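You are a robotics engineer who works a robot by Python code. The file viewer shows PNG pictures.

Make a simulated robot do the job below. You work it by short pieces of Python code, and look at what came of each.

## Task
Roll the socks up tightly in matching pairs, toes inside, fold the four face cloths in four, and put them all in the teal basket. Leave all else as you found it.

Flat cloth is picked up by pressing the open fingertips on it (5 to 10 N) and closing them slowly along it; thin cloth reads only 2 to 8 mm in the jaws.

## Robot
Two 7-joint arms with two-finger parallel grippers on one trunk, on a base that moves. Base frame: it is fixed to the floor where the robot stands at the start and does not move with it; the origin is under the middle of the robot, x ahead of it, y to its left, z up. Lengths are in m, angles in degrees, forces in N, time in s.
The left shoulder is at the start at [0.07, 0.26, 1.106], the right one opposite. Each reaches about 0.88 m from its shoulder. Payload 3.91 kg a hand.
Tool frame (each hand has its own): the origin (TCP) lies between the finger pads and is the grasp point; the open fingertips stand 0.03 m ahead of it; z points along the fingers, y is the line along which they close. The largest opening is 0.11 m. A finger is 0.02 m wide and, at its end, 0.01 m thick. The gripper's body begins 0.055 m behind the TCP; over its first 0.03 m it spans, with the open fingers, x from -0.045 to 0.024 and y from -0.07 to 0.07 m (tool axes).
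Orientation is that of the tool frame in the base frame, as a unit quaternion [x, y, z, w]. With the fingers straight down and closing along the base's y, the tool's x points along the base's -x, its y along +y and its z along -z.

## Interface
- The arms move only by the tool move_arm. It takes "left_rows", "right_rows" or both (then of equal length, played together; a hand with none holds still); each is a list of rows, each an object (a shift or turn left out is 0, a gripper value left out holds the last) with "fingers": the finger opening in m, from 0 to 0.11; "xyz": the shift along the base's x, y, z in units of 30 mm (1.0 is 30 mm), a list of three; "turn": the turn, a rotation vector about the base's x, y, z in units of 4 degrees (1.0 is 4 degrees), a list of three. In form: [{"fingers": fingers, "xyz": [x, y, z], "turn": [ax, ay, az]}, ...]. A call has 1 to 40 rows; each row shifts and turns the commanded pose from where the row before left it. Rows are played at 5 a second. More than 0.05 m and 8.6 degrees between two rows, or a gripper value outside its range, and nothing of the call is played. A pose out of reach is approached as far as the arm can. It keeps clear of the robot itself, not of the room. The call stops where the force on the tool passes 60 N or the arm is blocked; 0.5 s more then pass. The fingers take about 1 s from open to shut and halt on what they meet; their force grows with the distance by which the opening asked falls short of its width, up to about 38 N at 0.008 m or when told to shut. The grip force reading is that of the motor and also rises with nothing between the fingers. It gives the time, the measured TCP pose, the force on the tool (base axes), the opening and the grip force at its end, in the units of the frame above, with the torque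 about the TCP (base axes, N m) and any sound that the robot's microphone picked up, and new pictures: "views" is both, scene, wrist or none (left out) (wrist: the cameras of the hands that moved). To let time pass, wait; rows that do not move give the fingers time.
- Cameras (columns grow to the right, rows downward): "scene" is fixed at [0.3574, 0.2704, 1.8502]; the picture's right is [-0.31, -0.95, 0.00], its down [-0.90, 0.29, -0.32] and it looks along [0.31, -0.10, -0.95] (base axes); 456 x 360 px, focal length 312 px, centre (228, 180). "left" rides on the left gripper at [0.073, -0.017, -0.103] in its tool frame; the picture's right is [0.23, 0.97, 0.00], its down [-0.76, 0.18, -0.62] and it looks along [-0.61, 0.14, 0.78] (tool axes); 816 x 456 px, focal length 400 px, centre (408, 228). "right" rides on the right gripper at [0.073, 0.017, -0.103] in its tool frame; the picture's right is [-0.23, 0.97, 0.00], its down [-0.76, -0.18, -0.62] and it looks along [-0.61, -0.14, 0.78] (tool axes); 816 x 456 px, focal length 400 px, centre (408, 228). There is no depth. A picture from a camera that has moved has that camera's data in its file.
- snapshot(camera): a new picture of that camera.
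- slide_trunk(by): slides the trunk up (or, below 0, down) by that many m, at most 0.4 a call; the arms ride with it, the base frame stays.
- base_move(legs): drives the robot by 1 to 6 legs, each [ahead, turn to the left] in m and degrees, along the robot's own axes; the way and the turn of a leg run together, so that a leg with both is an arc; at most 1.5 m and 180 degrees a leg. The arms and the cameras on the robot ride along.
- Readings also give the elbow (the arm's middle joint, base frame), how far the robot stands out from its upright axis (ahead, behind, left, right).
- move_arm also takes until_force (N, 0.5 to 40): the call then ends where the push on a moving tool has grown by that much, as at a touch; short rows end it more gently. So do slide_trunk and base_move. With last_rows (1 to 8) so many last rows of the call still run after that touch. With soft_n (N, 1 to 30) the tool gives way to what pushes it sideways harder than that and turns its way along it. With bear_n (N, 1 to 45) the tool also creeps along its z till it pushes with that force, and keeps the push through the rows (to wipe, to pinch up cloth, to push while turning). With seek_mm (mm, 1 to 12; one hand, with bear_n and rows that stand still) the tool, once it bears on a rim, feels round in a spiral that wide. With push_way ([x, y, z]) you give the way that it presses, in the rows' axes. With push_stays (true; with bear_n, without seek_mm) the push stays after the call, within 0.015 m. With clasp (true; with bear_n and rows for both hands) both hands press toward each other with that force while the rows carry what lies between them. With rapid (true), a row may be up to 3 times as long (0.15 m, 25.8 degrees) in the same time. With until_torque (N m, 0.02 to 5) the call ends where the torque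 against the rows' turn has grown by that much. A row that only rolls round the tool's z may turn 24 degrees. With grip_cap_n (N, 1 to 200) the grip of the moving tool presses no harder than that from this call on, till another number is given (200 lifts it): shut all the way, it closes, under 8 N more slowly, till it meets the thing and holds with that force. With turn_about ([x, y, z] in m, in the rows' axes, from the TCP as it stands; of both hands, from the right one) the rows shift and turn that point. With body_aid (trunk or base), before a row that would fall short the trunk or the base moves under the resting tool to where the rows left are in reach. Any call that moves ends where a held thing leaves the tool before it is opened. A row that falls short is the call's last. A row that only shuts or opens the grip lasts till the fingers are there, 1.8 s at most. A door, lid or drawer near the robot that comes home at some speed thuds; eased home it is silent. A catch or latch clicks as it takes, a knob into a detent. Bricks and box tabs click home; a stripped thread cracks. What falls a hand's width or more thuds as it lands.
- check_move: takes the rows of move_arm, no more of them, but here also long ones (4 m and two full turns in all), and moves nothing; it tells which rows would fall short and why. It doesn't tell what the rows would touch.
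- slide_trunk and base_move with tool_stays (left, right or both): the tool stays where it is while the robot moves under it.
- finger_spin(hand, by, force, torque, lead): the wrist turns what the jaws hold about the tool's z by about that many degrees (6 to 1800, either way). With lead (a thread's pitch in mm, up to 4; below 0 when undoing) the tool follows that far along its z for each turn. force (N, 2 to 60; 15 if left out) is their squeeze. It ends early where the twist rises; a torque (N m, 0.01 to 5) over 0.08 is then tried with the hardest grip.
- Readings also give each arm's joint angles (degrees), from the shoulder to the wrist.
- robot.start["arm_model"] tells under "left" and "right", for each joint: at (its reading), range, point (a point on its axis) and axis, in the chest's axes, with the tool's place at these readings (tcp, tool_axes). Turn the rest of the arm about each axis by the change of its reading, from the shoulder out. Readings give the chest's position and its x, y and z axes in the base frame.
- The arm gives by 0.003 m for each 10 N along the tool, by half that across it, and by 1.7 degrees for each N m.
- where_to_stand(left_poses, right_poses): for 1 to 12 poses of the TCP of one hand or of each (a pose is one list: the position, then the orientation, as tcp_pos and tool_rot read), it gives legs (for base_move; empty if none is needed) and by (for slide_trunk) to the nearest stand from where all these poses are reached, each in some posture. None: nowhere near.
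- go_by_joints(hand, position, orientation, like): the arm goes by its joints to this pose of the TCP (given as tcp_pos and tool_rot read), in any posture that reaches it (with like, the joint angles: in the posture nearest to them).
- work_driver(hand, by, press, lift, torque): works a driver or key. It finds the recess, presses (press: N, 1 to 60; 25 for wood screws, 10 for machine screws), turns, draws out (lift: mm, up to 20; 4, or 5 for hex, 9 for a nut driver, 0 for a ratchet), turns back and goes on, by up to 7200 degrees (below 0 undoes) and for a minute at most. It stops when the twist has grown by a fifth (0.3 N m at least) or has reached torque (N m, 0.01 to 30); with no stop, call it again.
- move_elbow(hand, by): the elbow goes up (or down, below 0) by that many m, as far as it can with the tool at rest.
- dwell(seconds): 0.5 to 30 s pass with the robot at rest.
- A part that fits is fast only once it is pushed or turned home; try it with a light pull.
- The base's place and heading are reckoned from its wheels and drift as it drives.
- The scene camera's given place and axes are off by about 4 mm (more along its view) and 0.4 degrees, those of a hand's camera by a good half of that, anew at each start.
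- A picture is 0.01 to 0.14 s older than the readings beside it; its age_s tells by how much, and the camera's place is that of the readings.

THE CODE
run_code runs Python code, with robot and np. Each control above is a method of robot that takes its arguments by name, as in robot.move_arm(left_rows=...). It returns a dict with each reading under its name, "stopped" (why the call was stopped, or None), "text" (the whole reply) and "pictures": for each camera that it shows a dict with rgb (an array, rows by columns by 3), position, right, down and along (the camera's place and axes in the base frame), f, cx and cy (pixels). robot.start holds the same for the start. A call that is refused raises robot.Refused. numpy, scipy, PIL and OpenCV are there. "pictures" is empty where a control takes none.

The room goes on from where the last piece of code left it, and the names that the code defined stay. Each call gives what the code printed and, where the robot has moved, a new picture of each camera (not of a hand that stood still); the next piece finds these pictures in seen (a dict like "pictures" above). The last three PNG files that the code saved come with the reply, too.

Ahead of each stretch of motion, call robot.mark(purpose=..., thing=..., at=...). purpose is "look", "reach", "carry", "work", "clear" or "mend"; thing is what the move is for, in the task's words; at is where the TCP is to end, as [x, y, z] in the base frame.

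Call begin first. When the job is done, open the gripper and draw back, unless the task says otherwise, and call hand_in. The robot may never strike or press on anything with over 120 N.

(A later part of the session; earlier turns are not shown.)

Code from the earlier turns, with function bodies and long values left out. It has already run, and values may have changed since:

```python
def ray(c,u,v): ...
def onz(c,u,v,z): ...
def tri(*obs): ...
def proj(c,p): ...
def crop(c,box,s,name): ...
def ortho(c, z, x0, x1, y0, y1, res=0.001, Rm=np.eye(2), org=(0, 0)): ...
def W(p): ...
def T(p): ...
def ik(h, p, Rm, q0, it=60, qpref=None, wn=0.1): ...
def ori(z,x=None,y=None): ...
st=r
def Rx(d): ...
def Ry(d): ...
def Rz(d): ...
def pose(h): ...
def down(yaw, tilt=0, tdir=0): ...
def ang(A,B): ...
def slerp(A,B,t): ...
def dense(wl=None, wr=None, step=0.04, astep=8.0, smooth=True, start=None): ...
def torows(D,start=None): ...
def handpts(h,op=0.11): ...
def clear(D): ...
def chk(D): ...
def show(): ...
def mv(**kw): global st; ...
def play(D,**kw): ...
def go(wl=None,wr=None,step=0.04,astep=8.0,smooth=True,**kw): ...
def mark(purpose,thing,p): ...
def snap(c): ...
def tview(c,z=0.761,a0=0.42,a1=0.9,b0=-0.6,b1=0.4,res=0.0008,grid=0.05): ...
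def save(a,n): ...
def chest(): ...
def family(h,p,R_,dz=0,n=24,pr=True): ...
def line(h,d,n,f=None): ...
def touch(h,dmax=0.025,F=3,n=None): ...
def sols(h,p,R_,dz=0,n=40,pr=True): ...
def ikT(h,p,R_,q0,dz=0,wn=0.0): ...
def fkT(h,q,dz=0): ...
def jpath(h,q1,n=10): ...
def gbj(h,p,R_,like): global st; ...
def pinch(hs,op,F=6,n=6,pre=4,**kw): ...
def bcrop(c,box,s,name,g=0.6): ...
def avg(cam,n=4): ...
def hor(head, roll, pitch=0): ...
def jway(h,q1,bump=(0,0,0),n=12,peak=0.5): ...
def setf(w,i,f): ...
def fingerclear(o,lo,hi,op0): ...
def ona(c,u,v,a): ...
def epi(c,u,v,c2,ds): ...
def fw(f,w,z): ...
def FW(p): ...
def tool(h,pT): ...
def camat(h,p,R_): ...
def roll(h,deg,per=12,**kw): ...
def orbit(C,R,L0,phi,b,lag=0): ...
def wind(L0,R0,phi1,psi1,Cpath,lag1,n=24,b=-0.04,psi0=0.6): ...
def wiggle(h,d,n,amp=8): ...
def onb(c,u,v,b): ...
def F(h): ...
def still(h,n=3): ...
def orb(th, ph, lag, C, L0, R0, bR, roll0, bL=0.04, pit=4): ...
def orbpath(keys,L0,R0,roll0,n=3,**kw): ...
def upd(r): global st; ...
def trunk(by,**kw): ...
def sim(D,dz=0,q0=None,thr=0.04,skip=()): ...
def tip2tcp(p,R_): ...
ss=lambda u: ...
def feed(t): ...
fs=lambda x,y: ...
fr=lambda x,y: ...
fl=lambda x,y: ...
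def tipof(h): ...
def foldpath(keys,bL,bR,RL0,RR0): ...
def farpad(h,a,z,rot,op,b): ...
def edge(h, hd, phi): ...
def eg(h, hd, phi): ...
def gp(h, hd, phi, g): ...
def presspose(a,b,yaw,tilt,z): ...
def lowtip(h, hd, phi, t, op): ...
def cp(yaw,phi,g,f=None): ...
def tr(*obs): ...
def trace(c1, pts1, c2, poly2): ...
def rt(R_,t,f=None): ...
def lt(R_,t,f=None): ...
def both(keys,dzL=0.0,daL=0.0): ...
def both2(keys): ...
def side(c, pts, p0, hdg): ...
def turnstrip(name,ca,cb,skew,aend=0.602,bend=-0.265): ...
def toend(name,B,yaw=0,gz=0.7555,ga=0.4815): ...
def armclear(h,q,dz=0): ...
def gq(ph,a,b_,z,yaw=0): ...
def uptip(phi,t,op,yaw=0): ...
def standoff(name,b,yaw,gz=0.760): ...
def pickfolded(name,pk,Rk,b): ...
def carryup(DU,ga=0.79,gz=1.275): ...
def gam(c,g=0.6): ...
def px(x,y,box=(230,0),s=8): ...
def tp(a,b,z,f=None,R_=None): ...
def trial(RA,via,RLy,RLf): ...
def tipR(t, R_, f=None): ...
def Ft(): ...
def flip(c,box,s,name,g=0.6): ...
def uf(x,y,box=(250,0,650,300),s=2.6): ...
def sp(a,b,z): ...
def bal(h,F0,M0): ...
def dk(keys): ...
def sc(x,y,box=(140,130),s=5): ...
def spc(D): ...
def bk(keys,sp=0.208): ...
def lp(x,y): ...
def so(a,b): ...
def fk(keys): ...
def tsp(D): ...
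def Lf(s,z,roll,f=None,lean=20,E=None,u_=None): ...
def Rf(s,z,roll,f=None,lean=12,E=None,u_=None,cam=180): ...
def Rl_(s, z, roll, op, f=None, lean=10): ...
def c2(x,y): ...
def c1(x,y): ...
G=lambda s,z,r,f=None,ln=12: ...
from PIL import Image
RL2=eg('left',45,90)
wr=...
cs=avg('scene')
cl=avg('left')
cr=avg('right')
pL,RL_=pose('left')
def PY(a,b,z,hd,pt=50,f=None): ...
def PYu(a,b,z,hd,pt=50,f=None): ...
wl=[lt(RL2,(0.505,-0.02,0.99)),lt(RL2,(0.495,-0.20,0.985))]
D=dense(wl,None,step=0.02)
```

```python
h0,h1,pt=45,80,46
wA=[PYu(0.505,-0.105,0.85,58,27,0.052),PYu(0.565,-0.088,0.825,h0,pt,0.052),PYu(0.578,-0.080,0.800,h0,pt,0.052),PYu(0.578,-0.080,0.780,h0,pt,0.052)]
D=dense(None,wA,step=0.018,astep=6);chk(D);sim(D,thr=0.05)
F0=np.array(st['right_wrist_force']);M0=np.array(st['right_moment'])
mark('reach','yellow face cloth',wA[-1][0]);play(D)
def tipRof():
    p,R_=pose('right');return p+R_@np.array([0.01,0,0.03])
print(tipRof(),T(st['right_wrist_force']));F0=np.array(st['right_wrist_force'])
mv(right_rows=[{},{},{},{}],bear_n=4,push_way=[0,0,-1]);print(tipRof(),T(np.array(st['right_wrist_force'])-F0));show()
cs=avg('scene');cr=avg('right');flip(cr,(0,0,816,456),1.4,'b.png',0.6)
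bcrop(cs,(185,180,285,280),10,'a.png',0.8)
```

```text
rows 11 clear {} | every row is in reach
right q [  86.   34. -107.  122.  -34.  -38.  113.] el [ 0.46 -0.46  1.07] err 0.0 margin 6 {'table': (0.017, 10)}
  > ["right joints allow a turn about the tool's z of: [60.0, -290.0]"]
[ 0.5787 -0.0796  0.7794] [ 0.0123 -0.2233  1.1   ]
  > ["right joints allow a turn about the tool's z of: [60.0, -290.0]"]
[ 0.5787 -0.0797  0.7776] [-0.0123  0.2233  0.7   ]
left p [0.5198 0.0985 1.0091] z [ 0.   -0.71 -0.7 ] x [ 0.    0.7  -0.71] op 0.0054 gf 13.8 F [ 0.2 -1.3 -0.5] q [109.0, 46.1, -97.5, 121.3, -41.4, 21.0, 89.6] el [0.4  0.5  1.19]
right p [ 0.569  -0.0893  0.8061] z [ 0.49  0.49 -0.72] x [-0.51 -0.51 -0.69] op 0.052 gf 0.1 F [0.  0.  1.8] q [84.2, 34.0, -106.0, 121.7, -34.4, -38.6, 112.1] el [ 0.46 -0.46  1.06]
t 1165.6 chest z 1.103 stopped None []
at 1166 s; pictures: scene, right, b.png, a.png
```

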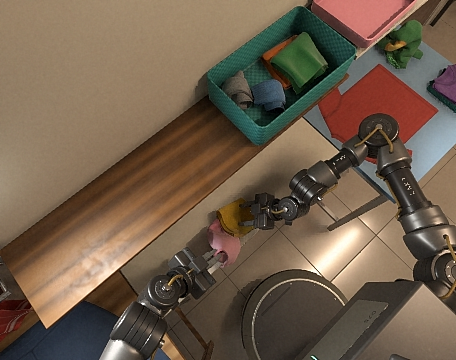

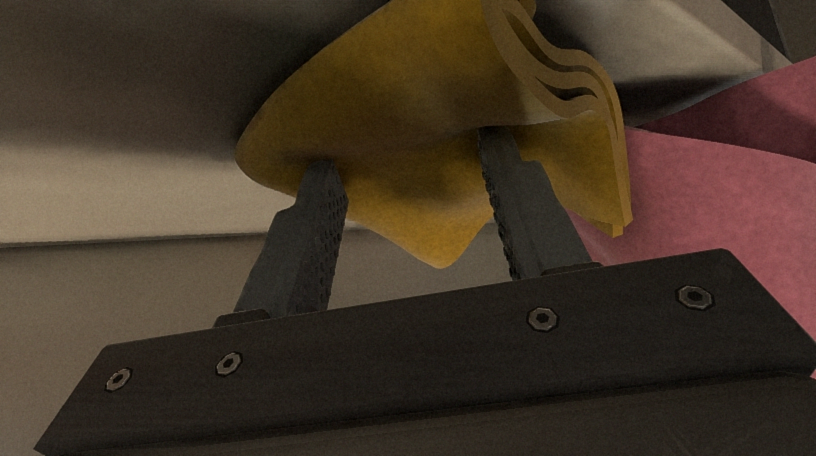

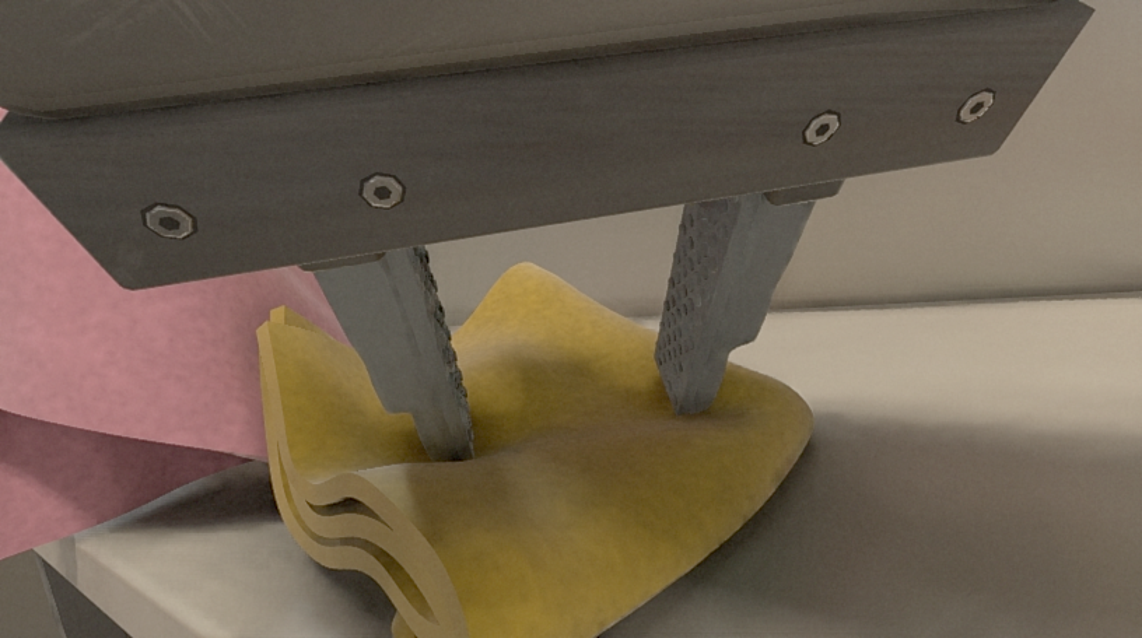

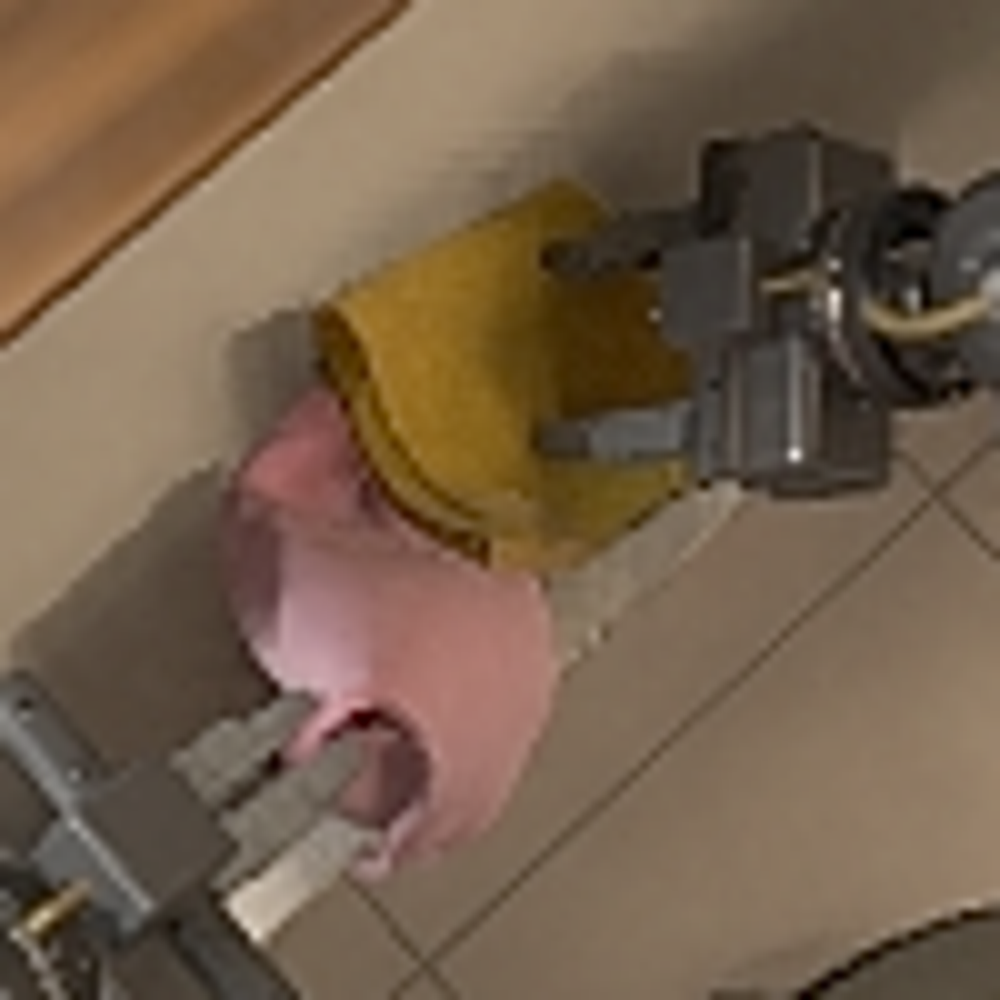

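```python
mv(right_rows=line('right',(0,0,-0.003),1)+[{},{}]);print(tipRof(),T(st['right_wrist_force']))
zz=tipRof()[2]-0.0005
wr=[PYu(0.600,-0.135,zz,h0+(h1-h0)*0.35,pt),PYu(0.630,-0.215,zz,h0+(h1-h0)*0.7,pt),PYu(0.660,-0.312,zz,h1,pt)]
wl=[lt(RL2,(0.518,0.025,0.992)),lt(RL2,(0.512,-0.065,0.985)),lt(RL2,(0.503,-0.185,0.98))]
D=dense(wl,wr,step=0.016,astep=5);chk(D);sim(D,thr=0.05)
```

```text
> ["right joints allow a turn about the tool's z of: [60.0, -290.0]"]
[ 0.579  -0.0795  0.7755] [ 0.3671 -0.1589  3.5   ]
rows 18 clear {} | every row is in reach
left q [106.   7. -95. 106. -38.   4. 106.] el [0.49 0.27 1.2 ] err 0.0 margin 23 {'shelf': (0.039, 0)}
right q [  91.   51. -114.   80.  -34.   36.   52.] el [ 0.39 -0.55  1.09] err 0.0 margin 24 {'table': (0.012, 0), 'shelf': (0.027, 17), 'bFront': (0.045, 17)}
at 1166 s; pictures: scene
```

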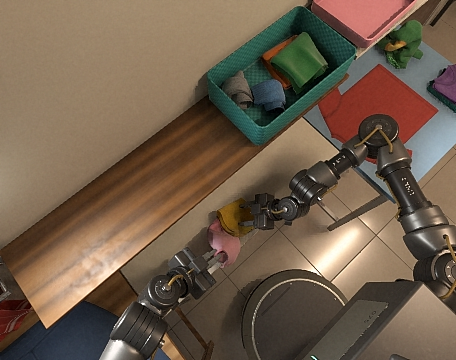

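```python
mark('work','yellow and pink face cloths',wr[-1][0])
D1={h:o[:12] for h,o in D.items()};D2={h:o[12:] for h,o in D.items()}
play(D1);show();print(tipRof())
cs=avg('scene');cr=avg('right');flip(cr,(0,0,816,456),1.4,'b.png',0.6)
Image.fromarray(tview(cs,0.765,0.40,0.75,-0.40,0.20,0.0005)).save('c.png')
```

```text
> ["left joints allow a turn about the tool's z of: [280.0, -70.0]", "right joints allow a turn about the tool's z of: [110.0, -250.0]"]
left p [ 0.5105 -0.0657  0.9987] z [-0.   -0.7  -0.71] x [-0.    0.71 -0.7 ] op 0.0054 gf 13.6 F [ 0.1 -1.1 -0.1] q [106.7, 21.1, -96.0, 114.6, -38.3, 7.8, 102.6] el [0.48 0.36 1.2 ]
right p [ 0.6328 -0.2513  0.8036] z [ 0.21  0.66 -0.72] x [-0.22 -0.69 -0.69] op 0.052 gf 0.1 F [-0.2 -0.6  2.9] q [87.1, 51.6, -107.6, 96.6, -30.9, 15.6, 66.8] el [ 0.39 -0.55  1.08]
t 1169.4 chest z 1.1024 stopped None []
[ 0.6369 -0.2384  0.775 ]
at 1170 s; pictures: scene, right, left, b.png, c.png
```

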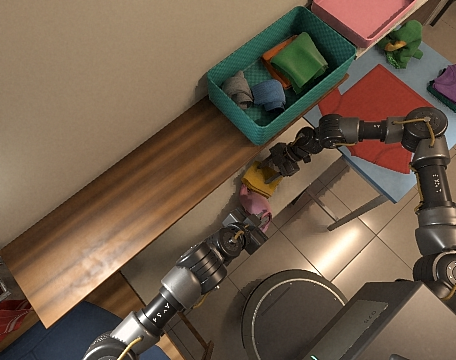

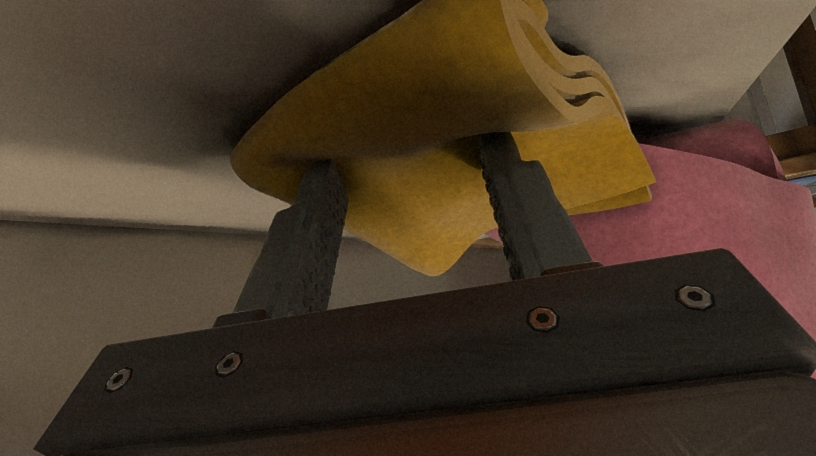

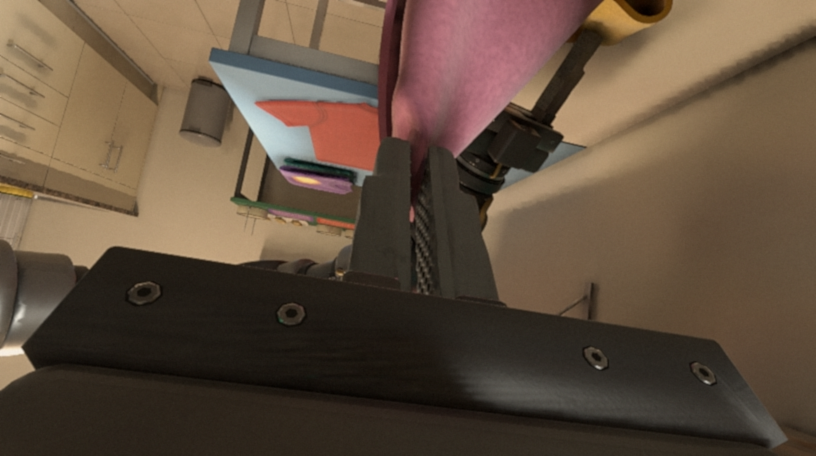

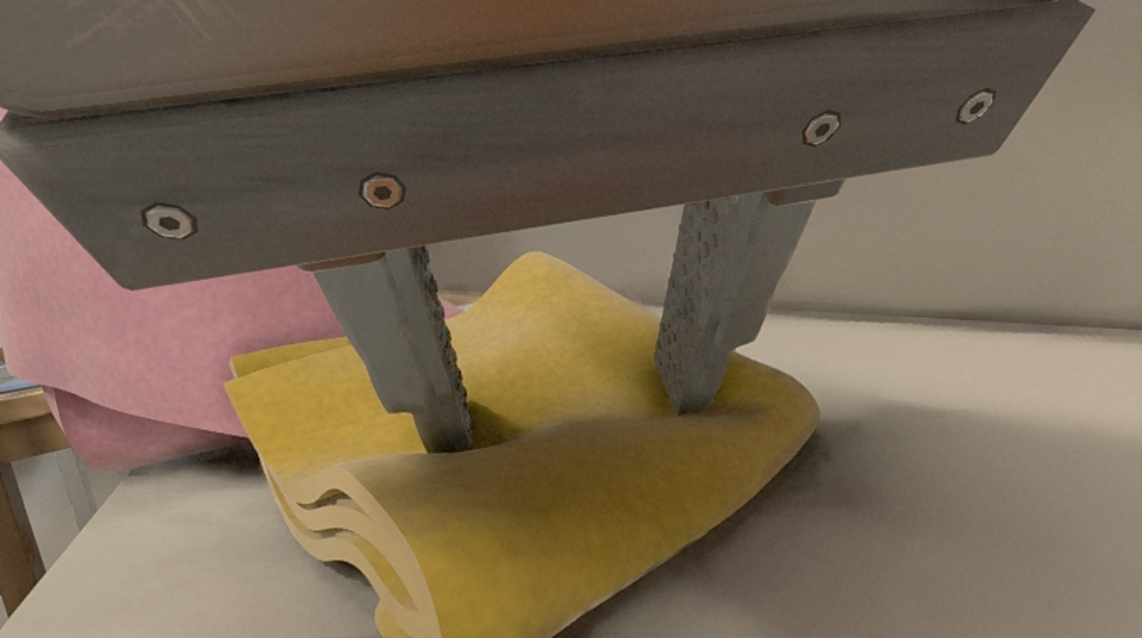

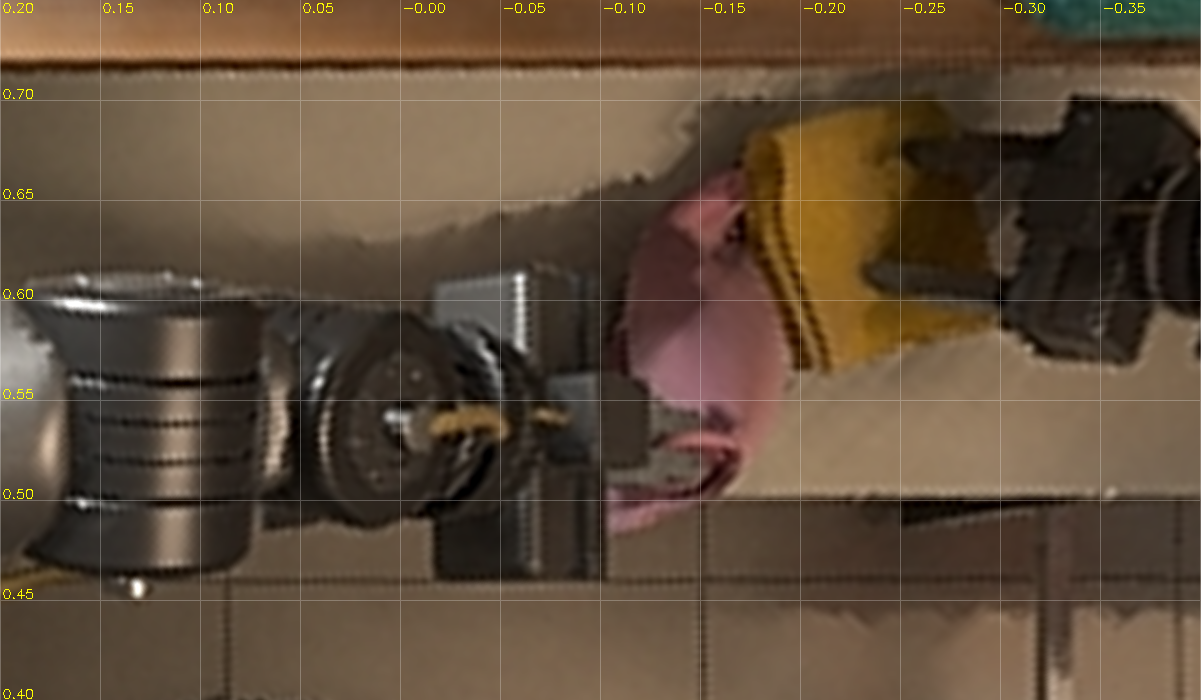

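```python
play(D2);show();print(tipRof())
cs=avg('scene');cr=avg('right');flip(cr,(0,0,816,456),1.4,'b.png',0.6)
Image.fromarray(tview(cs,0.765,0.40,0.75,-0.45,0.15,0.0005)).save('c.png');crA=cr
```

```text
> ["left joints allow a turn about the tool's z of: [300.0, -70.0]", "right joints allow a turn about the tool's z of: [140.0, -240.0]"]
left p [ 0.5034 -0.1571  0.9937] z [ 0.01 -0.71 -0.71] x [-0.    0.71 -0.71] op 0.0054 gf 14.0 F [ 0.5 -1.3 -0.1] q [105.3, 7.4, -94.6, 105.9, -38.8, 3.4, 106.0] el [0.5  0.27 1.2 ]
right p [ 0.6578 -0.3264  0.8036] z [ 0.12  0.69 -0.72] x [-0.12 -0.71 -0.7 ] op 0.052 gf 0.3 F [ 0.1 -0.   3.5] q [90.5, 50.7, -113.9, 79.5, -33.5, 36.4, 51.8] el [ 0.39 -0.55  1.09]
t 1171.5 chest z 1.1025 stopped None []
[ 0.6601 -0.3128  0.7752]
at 1172 s; pictures: scene, right, left, b.png, c.png
```

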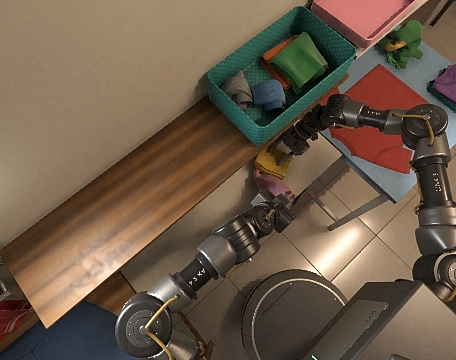

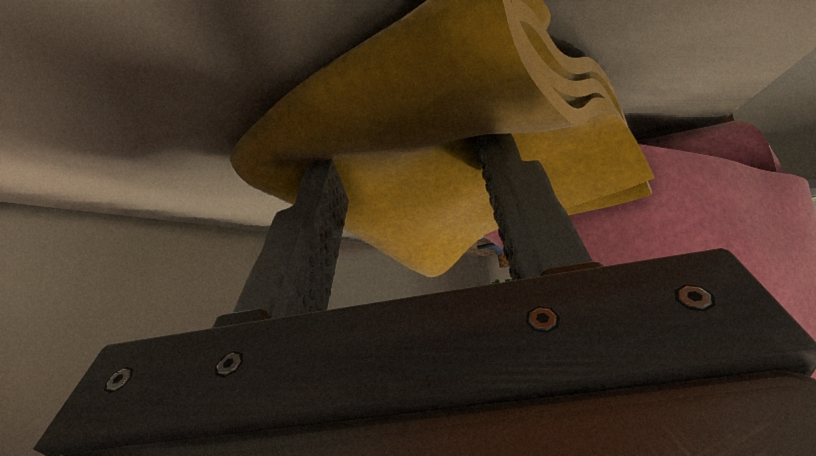

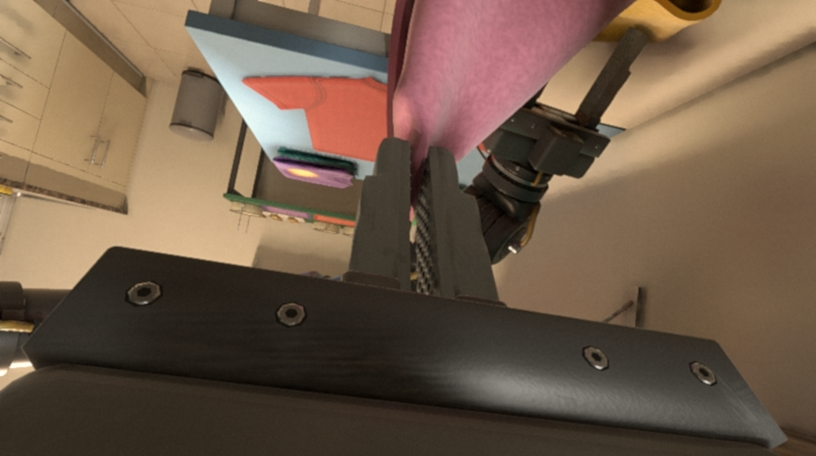

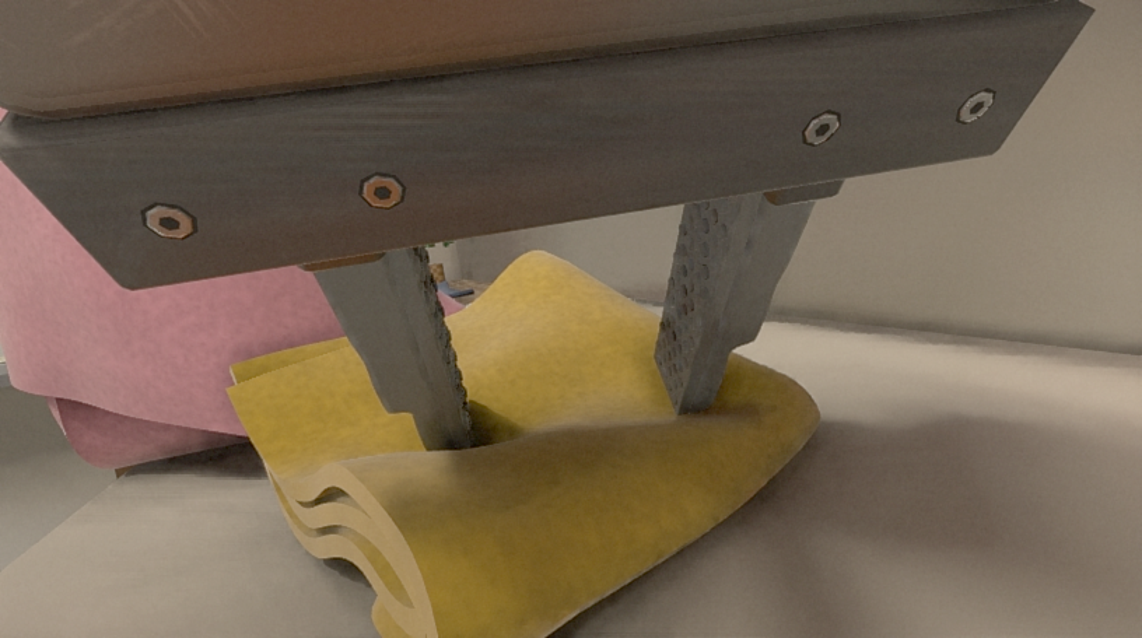

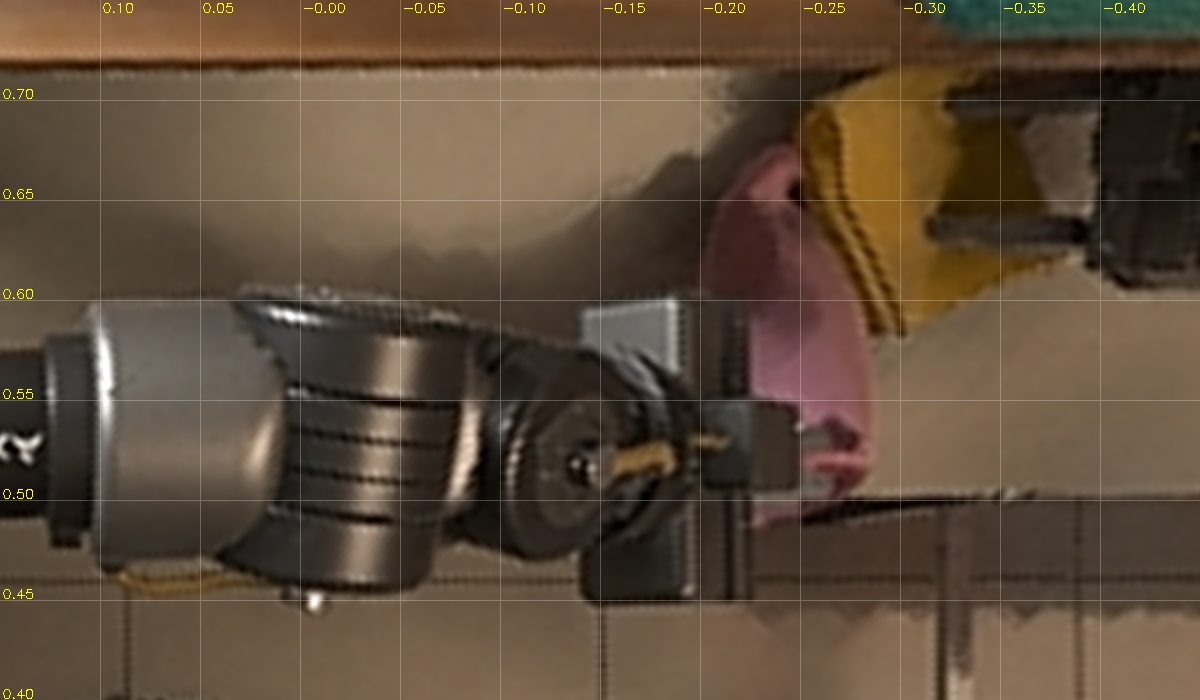

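```python
for px in ((810,181),(775,171),(745,123),(640,145)):
    o,d=ray(crA,*px);o=T(o);d=T(d)
    print(px,[ (o+d*(b-o[1])/d[1]).round(3) for b in (-0.25,-0.21,-0.17)])
def HT(a,b,z,hd,pt=0,f=None): return rt(hor(hd,180,pt),(a,b,z),f)
for dz in (0,0.08):
  for hd,pt in ((10,0),(25,0),(40,0),(25,15)):
    w=[PYu(0.655,-0.32,0.80,80,44),PYu(0.56,-0.335,0.83,68,32),HT(0.47,-0.30,0.82,50,15),HT(0.445,-0.215,0.81,hd,pt)]
    D=dense(None,w,step=0.02);print(dz,hd,pt,clear(D),end=' ');sim(D,dz=dz,thr=0.05)
```

```text
(810, 181) [array([ 0.517, -0.25 ,  0.812]), array([ 0.496, -0.21 ,  0.809]), array([ 0.475, -0.17 ,  0.806])]
(775, 171) [array([ 0.527, -0.25 ,  0.805]), array([ 0.508, -0.21 ,  0.801]), array([ 0.489, -0.17 ,  0.797])]
(745, 123) [array([ 0.532, -0.25 ,  0.784]), array([ 0.514, -0.21 ,  0.775]), array([ 0.496, -0.17 ,  0.766])]
(640, 145) [array([ 0.57 , -0.25 ,  0.783]), array([ 0.561, -0.21 ,  0.774]), array([ 0.551, -0.17 ,  0.765])]
0 10 0 {} right q [  6.  41. -93. 140.  83.  -5.  -8.] el [ 0.16 -0.5   0.8 ] err 0.0 margin 0 {'table': (0.029, 0), 'shelf': (0.02, 0), 'bFront': (0.039, 0), 'bRight': (0.045, 0), 'blue': (0.019, 16)}
0 25 0 {} right q [  29.   52. -120.  138.   82.   -3.   10.] el [ 0.24 -0.56  0.88] err 0.0 margin 2 {'table': (0.028, 0), 'shelf': (0.02, 0), 'bFront': (0.039, 0), 'bRight': (0.045, 0), 'blue': (0.027, 17)}
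0 40 0 {} right q [  41.   63. -123.  133.   63.    3.   28.] el [ 0.24 -0.6   0.94] err 0.0 margin 11 {'table': (0.029, 0), 'shelf': (0.02, 0), 'bFront': (0.039, 0), 'bRight': (0.045, 0)}
0 25 15 {} right q [-29.  34. -14. 144.   0. -29.  22.] el [ 0.   -0.48  0.81] err 0.0084 margin 0 {'table': (0.028, 0), 'shelf': (0.02, 0), 'bFront': (0.039, 0), 'bRight': (0.045, 0)}
0.08 10 0 {} right q [  7.  40. -96. 121.  84.  -3.   9.] el [ 0.17 -0.49  0.87] err 0.0 margin 0 {'table': (0.029, 0), 'shelf': (0.017, 0), 'bFront': (0.037, 0), 'bRight': (0.043, 0)}
0.08 25 0 {} right q [  20.   49. -110.  120.   77.    0.   23.] el [ 0.21 -0.54  0.93] err 0.0 margin 7 {'table': (0.028, 0), 'shelf': (0.017, 0), 'bFront': (0.037, 0), 'bRight': (0.044, 0)}
0.08 40 0 {} right q [  28.   57. -113.  117.   62.    9.   34.] el [ 0.23 -0.58  0.98] err 0.0 margin 22 {'table': (0.029, 0), 'shelf': (0.017, 0), 'bFront': (0.037, 0), 'bRight': (0.043, 0)}
0.08 25 15 {} right q [  24.   53. -110.  132.   72.  -18.   16.] el [ 0.22 -0.56  0.95] err 0.0 margin 12 {'table': (0.028, 0), 'shelf': (0.017, 0), 'bFront': (0.037, 0), 'bRight': (0.044, 0)}
at 1172 s; pictures: none, as the robot has not moved
```

```python
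RL3=Rz(25)@eg('left',45,90)
wr=[PYu(0.652,-0.325,0.797,80,42),PYu(0.56,-0.37,0.825,62,32),HT(0.465,-0.385,0.835,42,24,0.06)]
wl=[lt(RL2,(0.502,-0.195,0.98)),lt(slerp(RL2,RL3,0.5),(0.497,-0.245,0.98)),lt(RL3,(0.497,-0.30,0.98))]
D=dense(wl,wr,step=0.018,astep=6);chk(D);sim(D,thr=0.06)
```

```text
rows 14 clear {} | every row is in reach
left q [110. -15. -93.  95. -49. -15. 137.] el [0.47 0.12 1.22] err 0.0 margin 8 {'shelf': (0.056, 0)}
right q [  76.   99. -117.  129.    6.    8.   61.] el [ 0.09 -0.65  1.1 ] err 0.0 margin 15 {'table': (0.026, 0), 'shelf': (0.026, 0), 'bFront': (0.046, 0), 'bRight': (0.05, 0), 'blue': (0.058, 12)}
at 1172 s; pictures: scene
```

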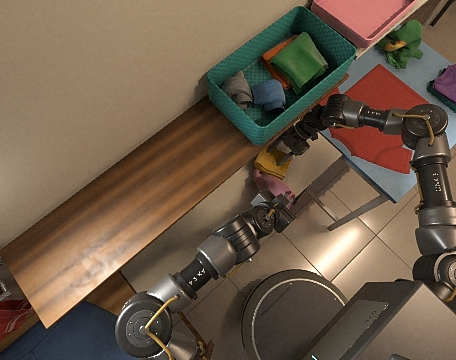

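```python
mark('reach','pink face cloth',wr[-1][0])
D1={h:o[:9] for h,o in D.items()};D2={h:o[9:] for h,o in D.items()}
play(D);show()
cs=avg('scene');cr=avg('right');flip(cr,(0,0,816,456),1.4,'b.png',0.55)
Image.fromarray(tview(cs,0.765,0.40,0.75,-0.50,0.10,0.0005)).save('c.png');crB=cr
```

```text
> ["left joints allow a turn about the tool's z of: [110.0, -50.0]", "right joints allow a turn about the tool's z of: [110.0, -230.0]"]
left p [ 0.485  -0.2748  0.9942] z [ 0.3  -0.64 -0.71] x [-0.3   0.64 -0.71] op 0.0054 gf 13.8 F [ 0.6 -0.5  0.1] q [110.3, -15.2, -93.3, 94.9, -49.0, -14.7, 137.4] el [0.46 0.12 1.22]
right p [ 0.4454 -0.4034  0.8456] z [ 0.68  0.61 -0.41] x [-0.31 -0.28 -0.91] op 0.0598 gf 0.0 F [ 0.  -0.4 -0.4] q [74.1, 99.4, -115.6, 129.3, 5.4, 7.5, 61.1] el [ 0.09 -0.65  1.1 ]
t 1175.4 chest z 1.1003 stopped None []
at 1176 s; pictures: scene, right, left, b.png, c.png
```

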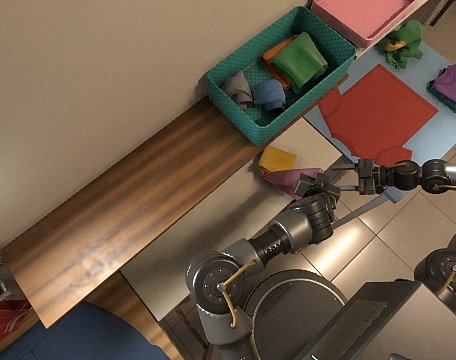

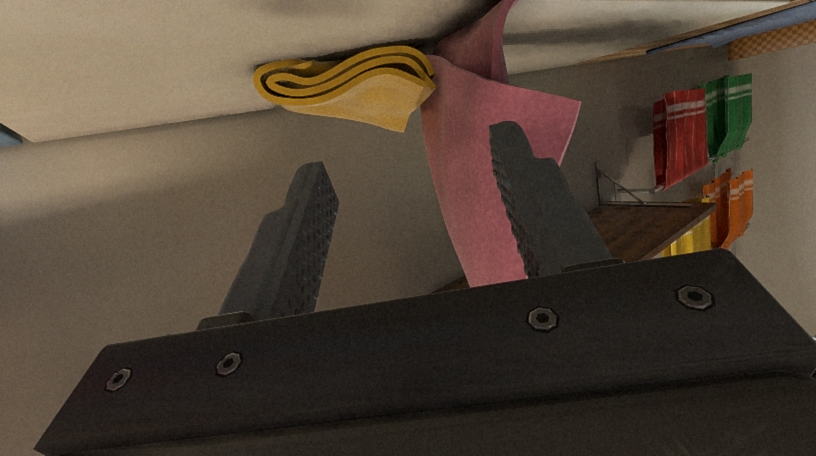

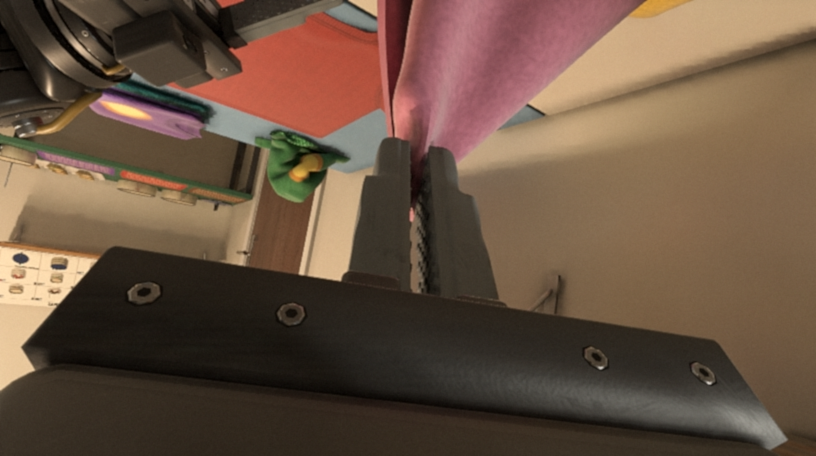

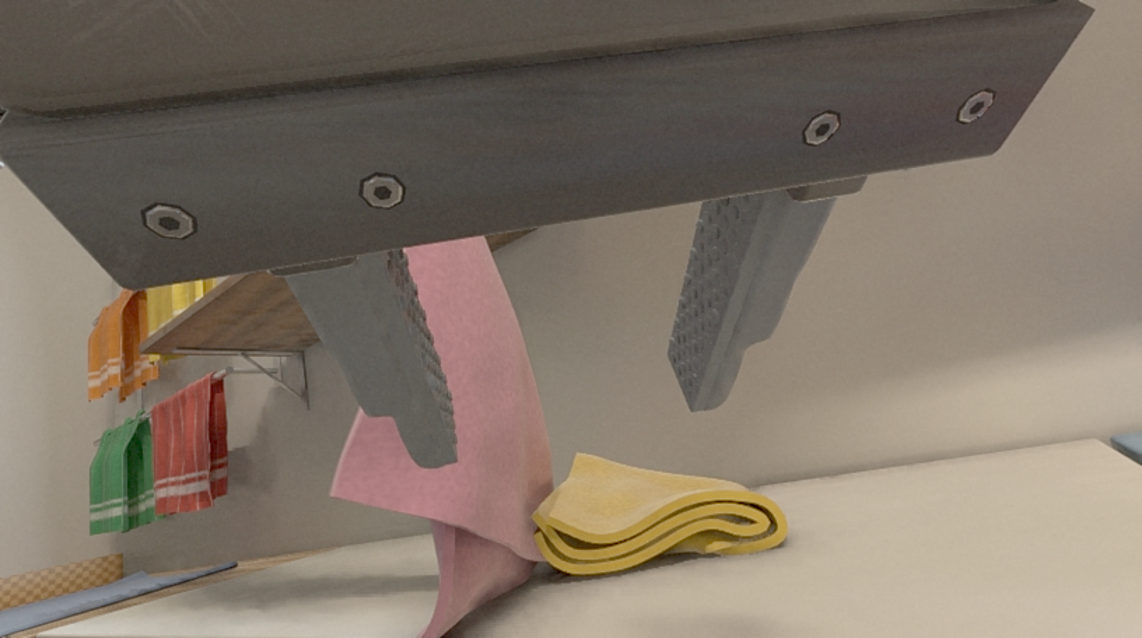

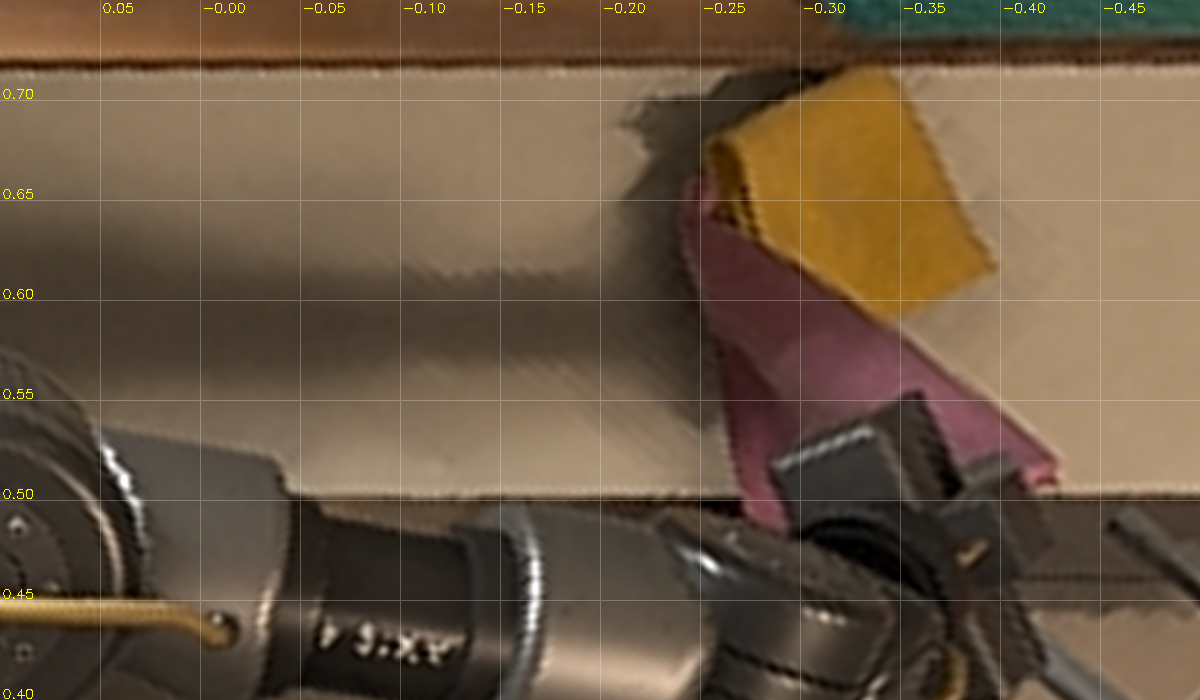

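```python
flip(crB,(400,0,640,290),4,'a.png',0.5)
tl=tipof('left');print(tl)
for px in ((581,101),(560,165),(503,84),(513,0),(440,55)):
    o,d=ray(crB,*px);o=T(o);d=T(d)
    print(px)
    for b in (-0.33,-0.30,-0.27,-0.24,-0.21):
        p=o+d*(b-o[1])/d[1];print('   ',p.round(3),'toL',np.linalg.norm(p-tl).round(3),'toJ',np.linalg.norm(p-[0.665,-0.25,0.775]).round(3))
bcrop(cs,(240,130,350,240),9,'b.png',0.7)
```

```text
[ 0.4969 -0.3005  0.98  ]
(581, 101)
    [ 0.427 -0.33   0.825] toL 0.173 toJ 0.256
    [ 0.445 -0.3    0.825] toL 0.163 toJ 0.231
    [ 0.463 -0.27   0.826] toL 0.161 toJ 0.209
    [ 0.481 -0.24   0.827] toL 0.166 toJ 0.191
    [ 0.499 -0.21   0.827] toL 0.178 toJ 0.179
(560, 165)
    [ 0.439 -0.33   0.848] toL 0.147 toJ 0.251
    [ 0.459 -0.3    0.854] toL 0.132 toJ 0.226
    [ 0.48  -0.27   0.859] toL 0.126 toJ 0.204
    [ 0.5   -0.24   0.865] toL 0.13 toJ 0.188
    [ 0.521 -0.21   0.87 ] toL 0.144 toJ 0.177
(503, 84)
    [ 0.462 -0.33   0.811] toL 0.175 toJ 0.221
    [ 0.487 -0.3    0.809] toL 0.171 toJ 0.188
    [ 0.512 -0.27   0.807] toL 0.176 toJ 0.157
    [ 0.537 -0.24   0.805] toL 0.19 toJ 0.131
    [ 0.563 -0.21   0.803] toL 0.21 toJ 0.113
(513, 0)
    [ 0.451 -0.33   0.782] toL 0.206 toJ 0.229
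    [ 0.474 -0.3    0.773] toL 0.208 toJ 0.198
    [ 0.497 -0.27   0.765] toL 0.217 toJ 0.17
    [ 0.52  -0.24   0.757] toL 0.233 toJ 0.147
    [ 0.543 -0.21   0.748] toL 0.253 toJ 0.131
(440, 55)
    [ 0.498 -0.33   0.79 ] toL 0.192 toJ 0.186
    [ 0.531 -0.3    0.783] toL 0.2 toJ 0.144
    [ 0.563 -0.27   0.777] toL 0.216 toJ 0.104
    [ 0.596 -0.24   0.77 ] toL 0.24 toJ 0.07
    [ 0.629 -0.21   0.763] toL 0.269 toJ 0.055
at 1176 s; pictures: a.png, b.png
```

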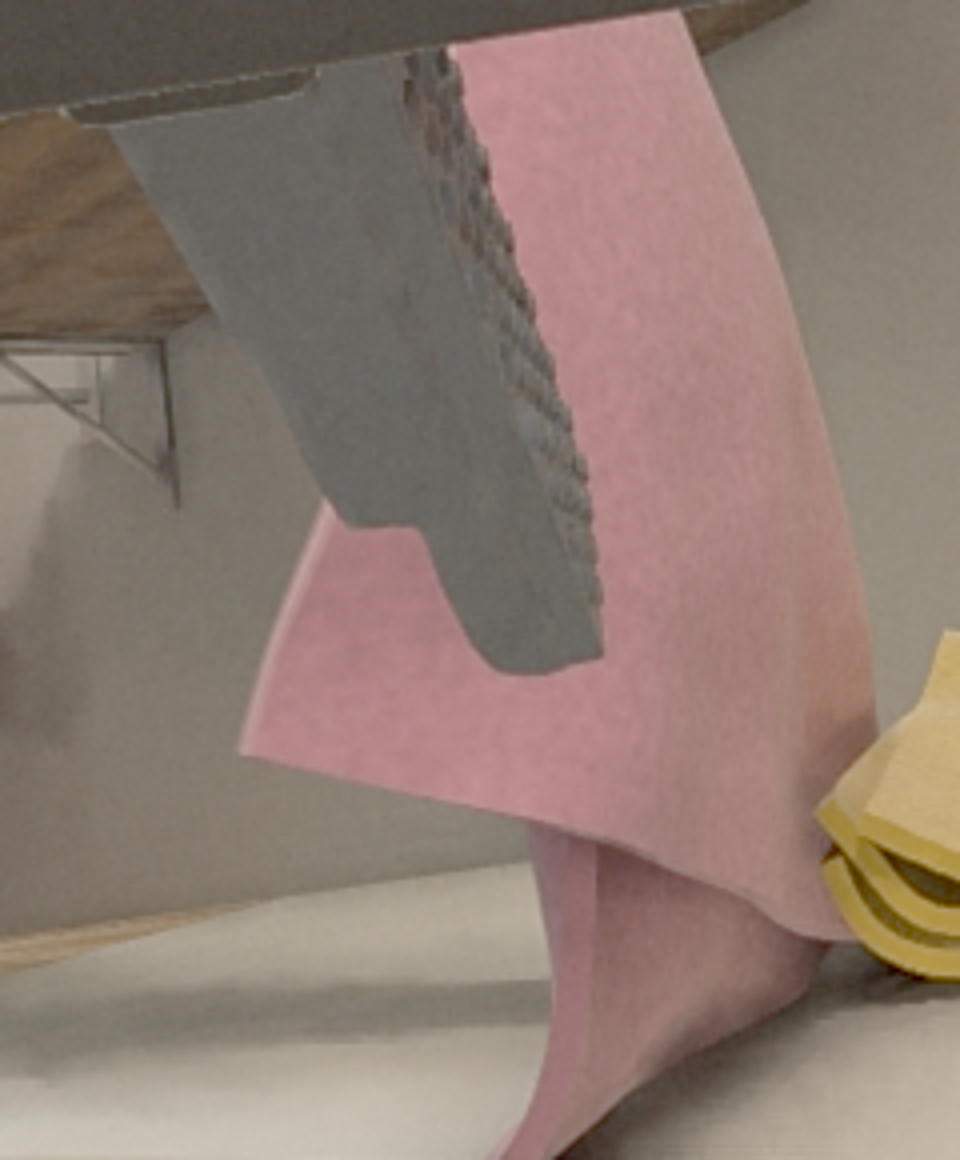

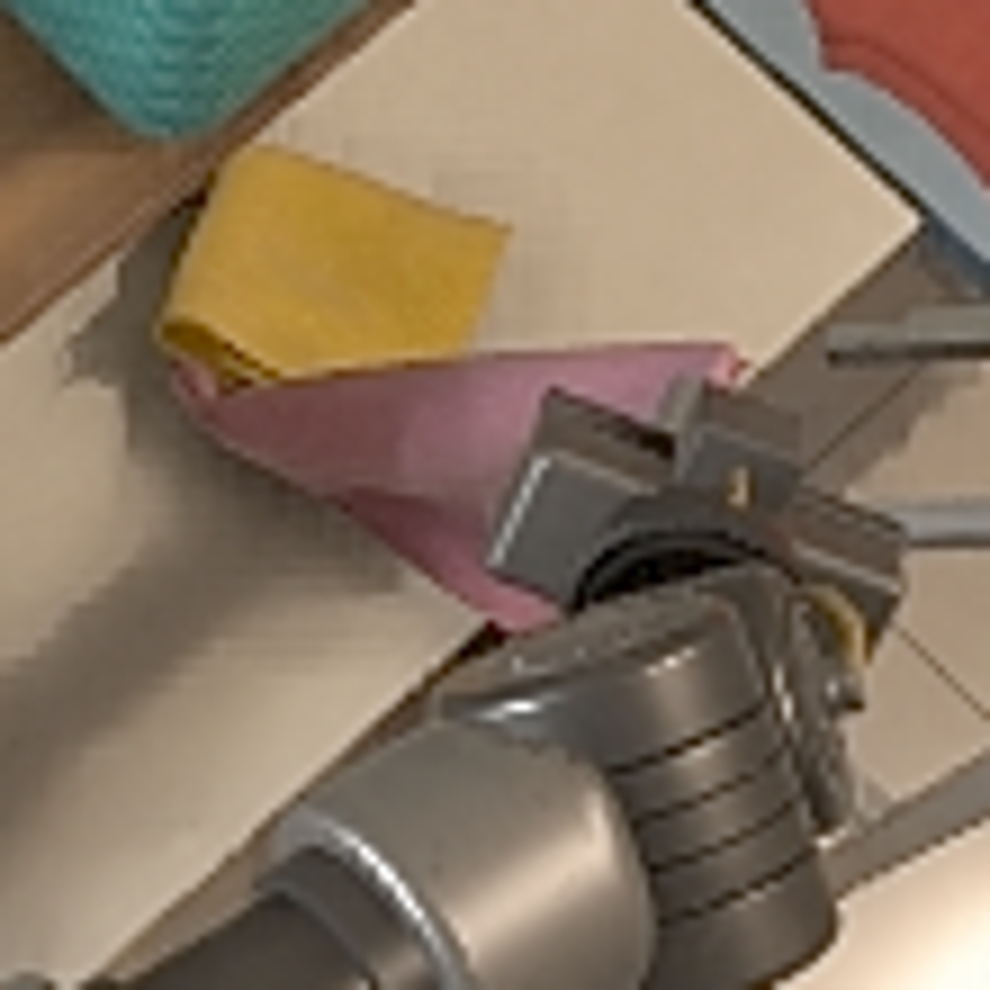

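```python
for dz in (0,0.06):
  for hd,pt in ((15,0),(25,0),(32,0),(25,-10),(32,-10)):
    Rg=hor(hd,180,pt);g=np.array([0.484,-0.272,0.838])
    w=[HT(0.44,-0.335,0.835,(42+hd)/2,(24+pt)/2),rt(Rg,g-0.045*Rg[:,2]),rt(Rg,g)]
    D=dense(None,w,step=0.015);print(dz,hd,pt,clear(D),end=' ');sim(D,dz=dz,thr=0.05)
    if dz==0:print('    ',robot.check_move(**torows(D))['text'][:200])
```

```text
0 15 0 {} right q [ -3.  56. -66. 140.  60. -13.  12.] el [ 0.13 -0.57  0.87] err 0.0 margin 0 {}
     every row is in reach
0 25 0 {} right q [  50.   61. -136.  138.   83.   -5.   24.] el [ 0.27 -0.59  0.95] err 0.0 margin 0 {}
     every row is in reach
0 32 0 {} right q [  56.   66. -137.  134.   72.   -1.   34.] el [ 0.26 -0.61  0.98] err 0.0 margin 7 {}
     every row is in reach
0 25 -10 {} right q [  37.   60. -120.  130.   81.    5.   28.] el [ 0.24 -0.59  0.92] err 0.0 margin 0 {'blue': (0.047, 10)}
     every row is in reach
0 32 -10 {} right q [  49.   61. -135.  127.   82.    8.   36.] el [ 0.27 -0.59  0.95] err 0.0 margin 0 {'blue': (0.039, 7)}
     every row is in reach
0.06 15 0 {} right q [  22.   54. -105.  129.   81.   -7.   19.] el [ 0.21 -0.56  0.93] err 0.0 margin 0 {}
0.06 25 0 {} right q [  40.   58. -128.  125.   82.   -3.   31.] el [ 0.26 -0.58  0.98] err 0.0 margin 0 {}
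0.06 32 0 {} right q [  47.   61. -132.  123.   75.    2.   38.] el [ 0.26 -0.59  1.  ] err 0.0 margin 7 {}
0.06 25 -10 {} right q [  28.   56. -112.  117.   80.    8.   34.] el [ 0.23 -0.57  0.95] err 0.0 margin 0 {}
0.06 32 -10 {} right q [  37.   57. -123.  114.   80.   11.   42.] el [ 0.25 -0.58  0.97] err 0.0 margin 0 {'blue': (0.048, 5)}
at 1176 s; pictures: scene
```

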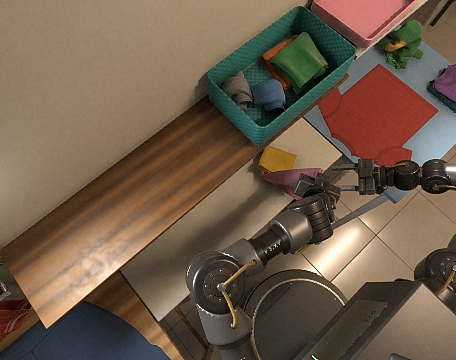

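```python
Rg=hor(30,180,-4)
w=[HT(0.437,-0.35,0.835,37,10,0.06),rt(Rg,(0.428,-0.308,0.835),0.06)]
D=dense(None,w,step=0.016,astep=6);print(clear(D));sim(D,thr=0.06)
mark('reach','pink face cloth',w[-1][0]);play(D);show()
cr=avg('right');flip(cr,(0,0,816,456),1.4,'b.png',0.55);crC=cr
```

```text
{}
right q [  48.   69. -143.  134.   83.   13.   31.] el [ 0.23 -0.62  0.98] err 0.0 margin 1 {'blue': (0.059, 3)}
  > ["right joints allow a turn about the tool's z of: [140.0, -200.0]"]
left p [ 0.4845 -0.2751  0.9943] z [ 0.3  -0.64 -0.71] x [-0.3   0.64 -0.71] op 0.0054 gf 13.9 F [ 0.4 -0.8 -0.3] q [110.1, -15.2, -93.5, 95.0, -48.9, -15.0, 137.2] el [0.47 0.12 1.22]
right p [ 0.401  -0.3229  0.8329] z [0.87 0.49 0.07] x [ 0.06  0.03 -1.  ] op 0.0598 gf 0.0 F [ 0.6  0.1 -1. ] q [34.1, 72.5, -124.2, 133.6, 74.5, 12.9, 31.1] el [ 0.19 -0.62  0.98]
t 1178.1 chest z 1.1027 stopped None []
at 1178 s; pictures: scene, right, b.png
```

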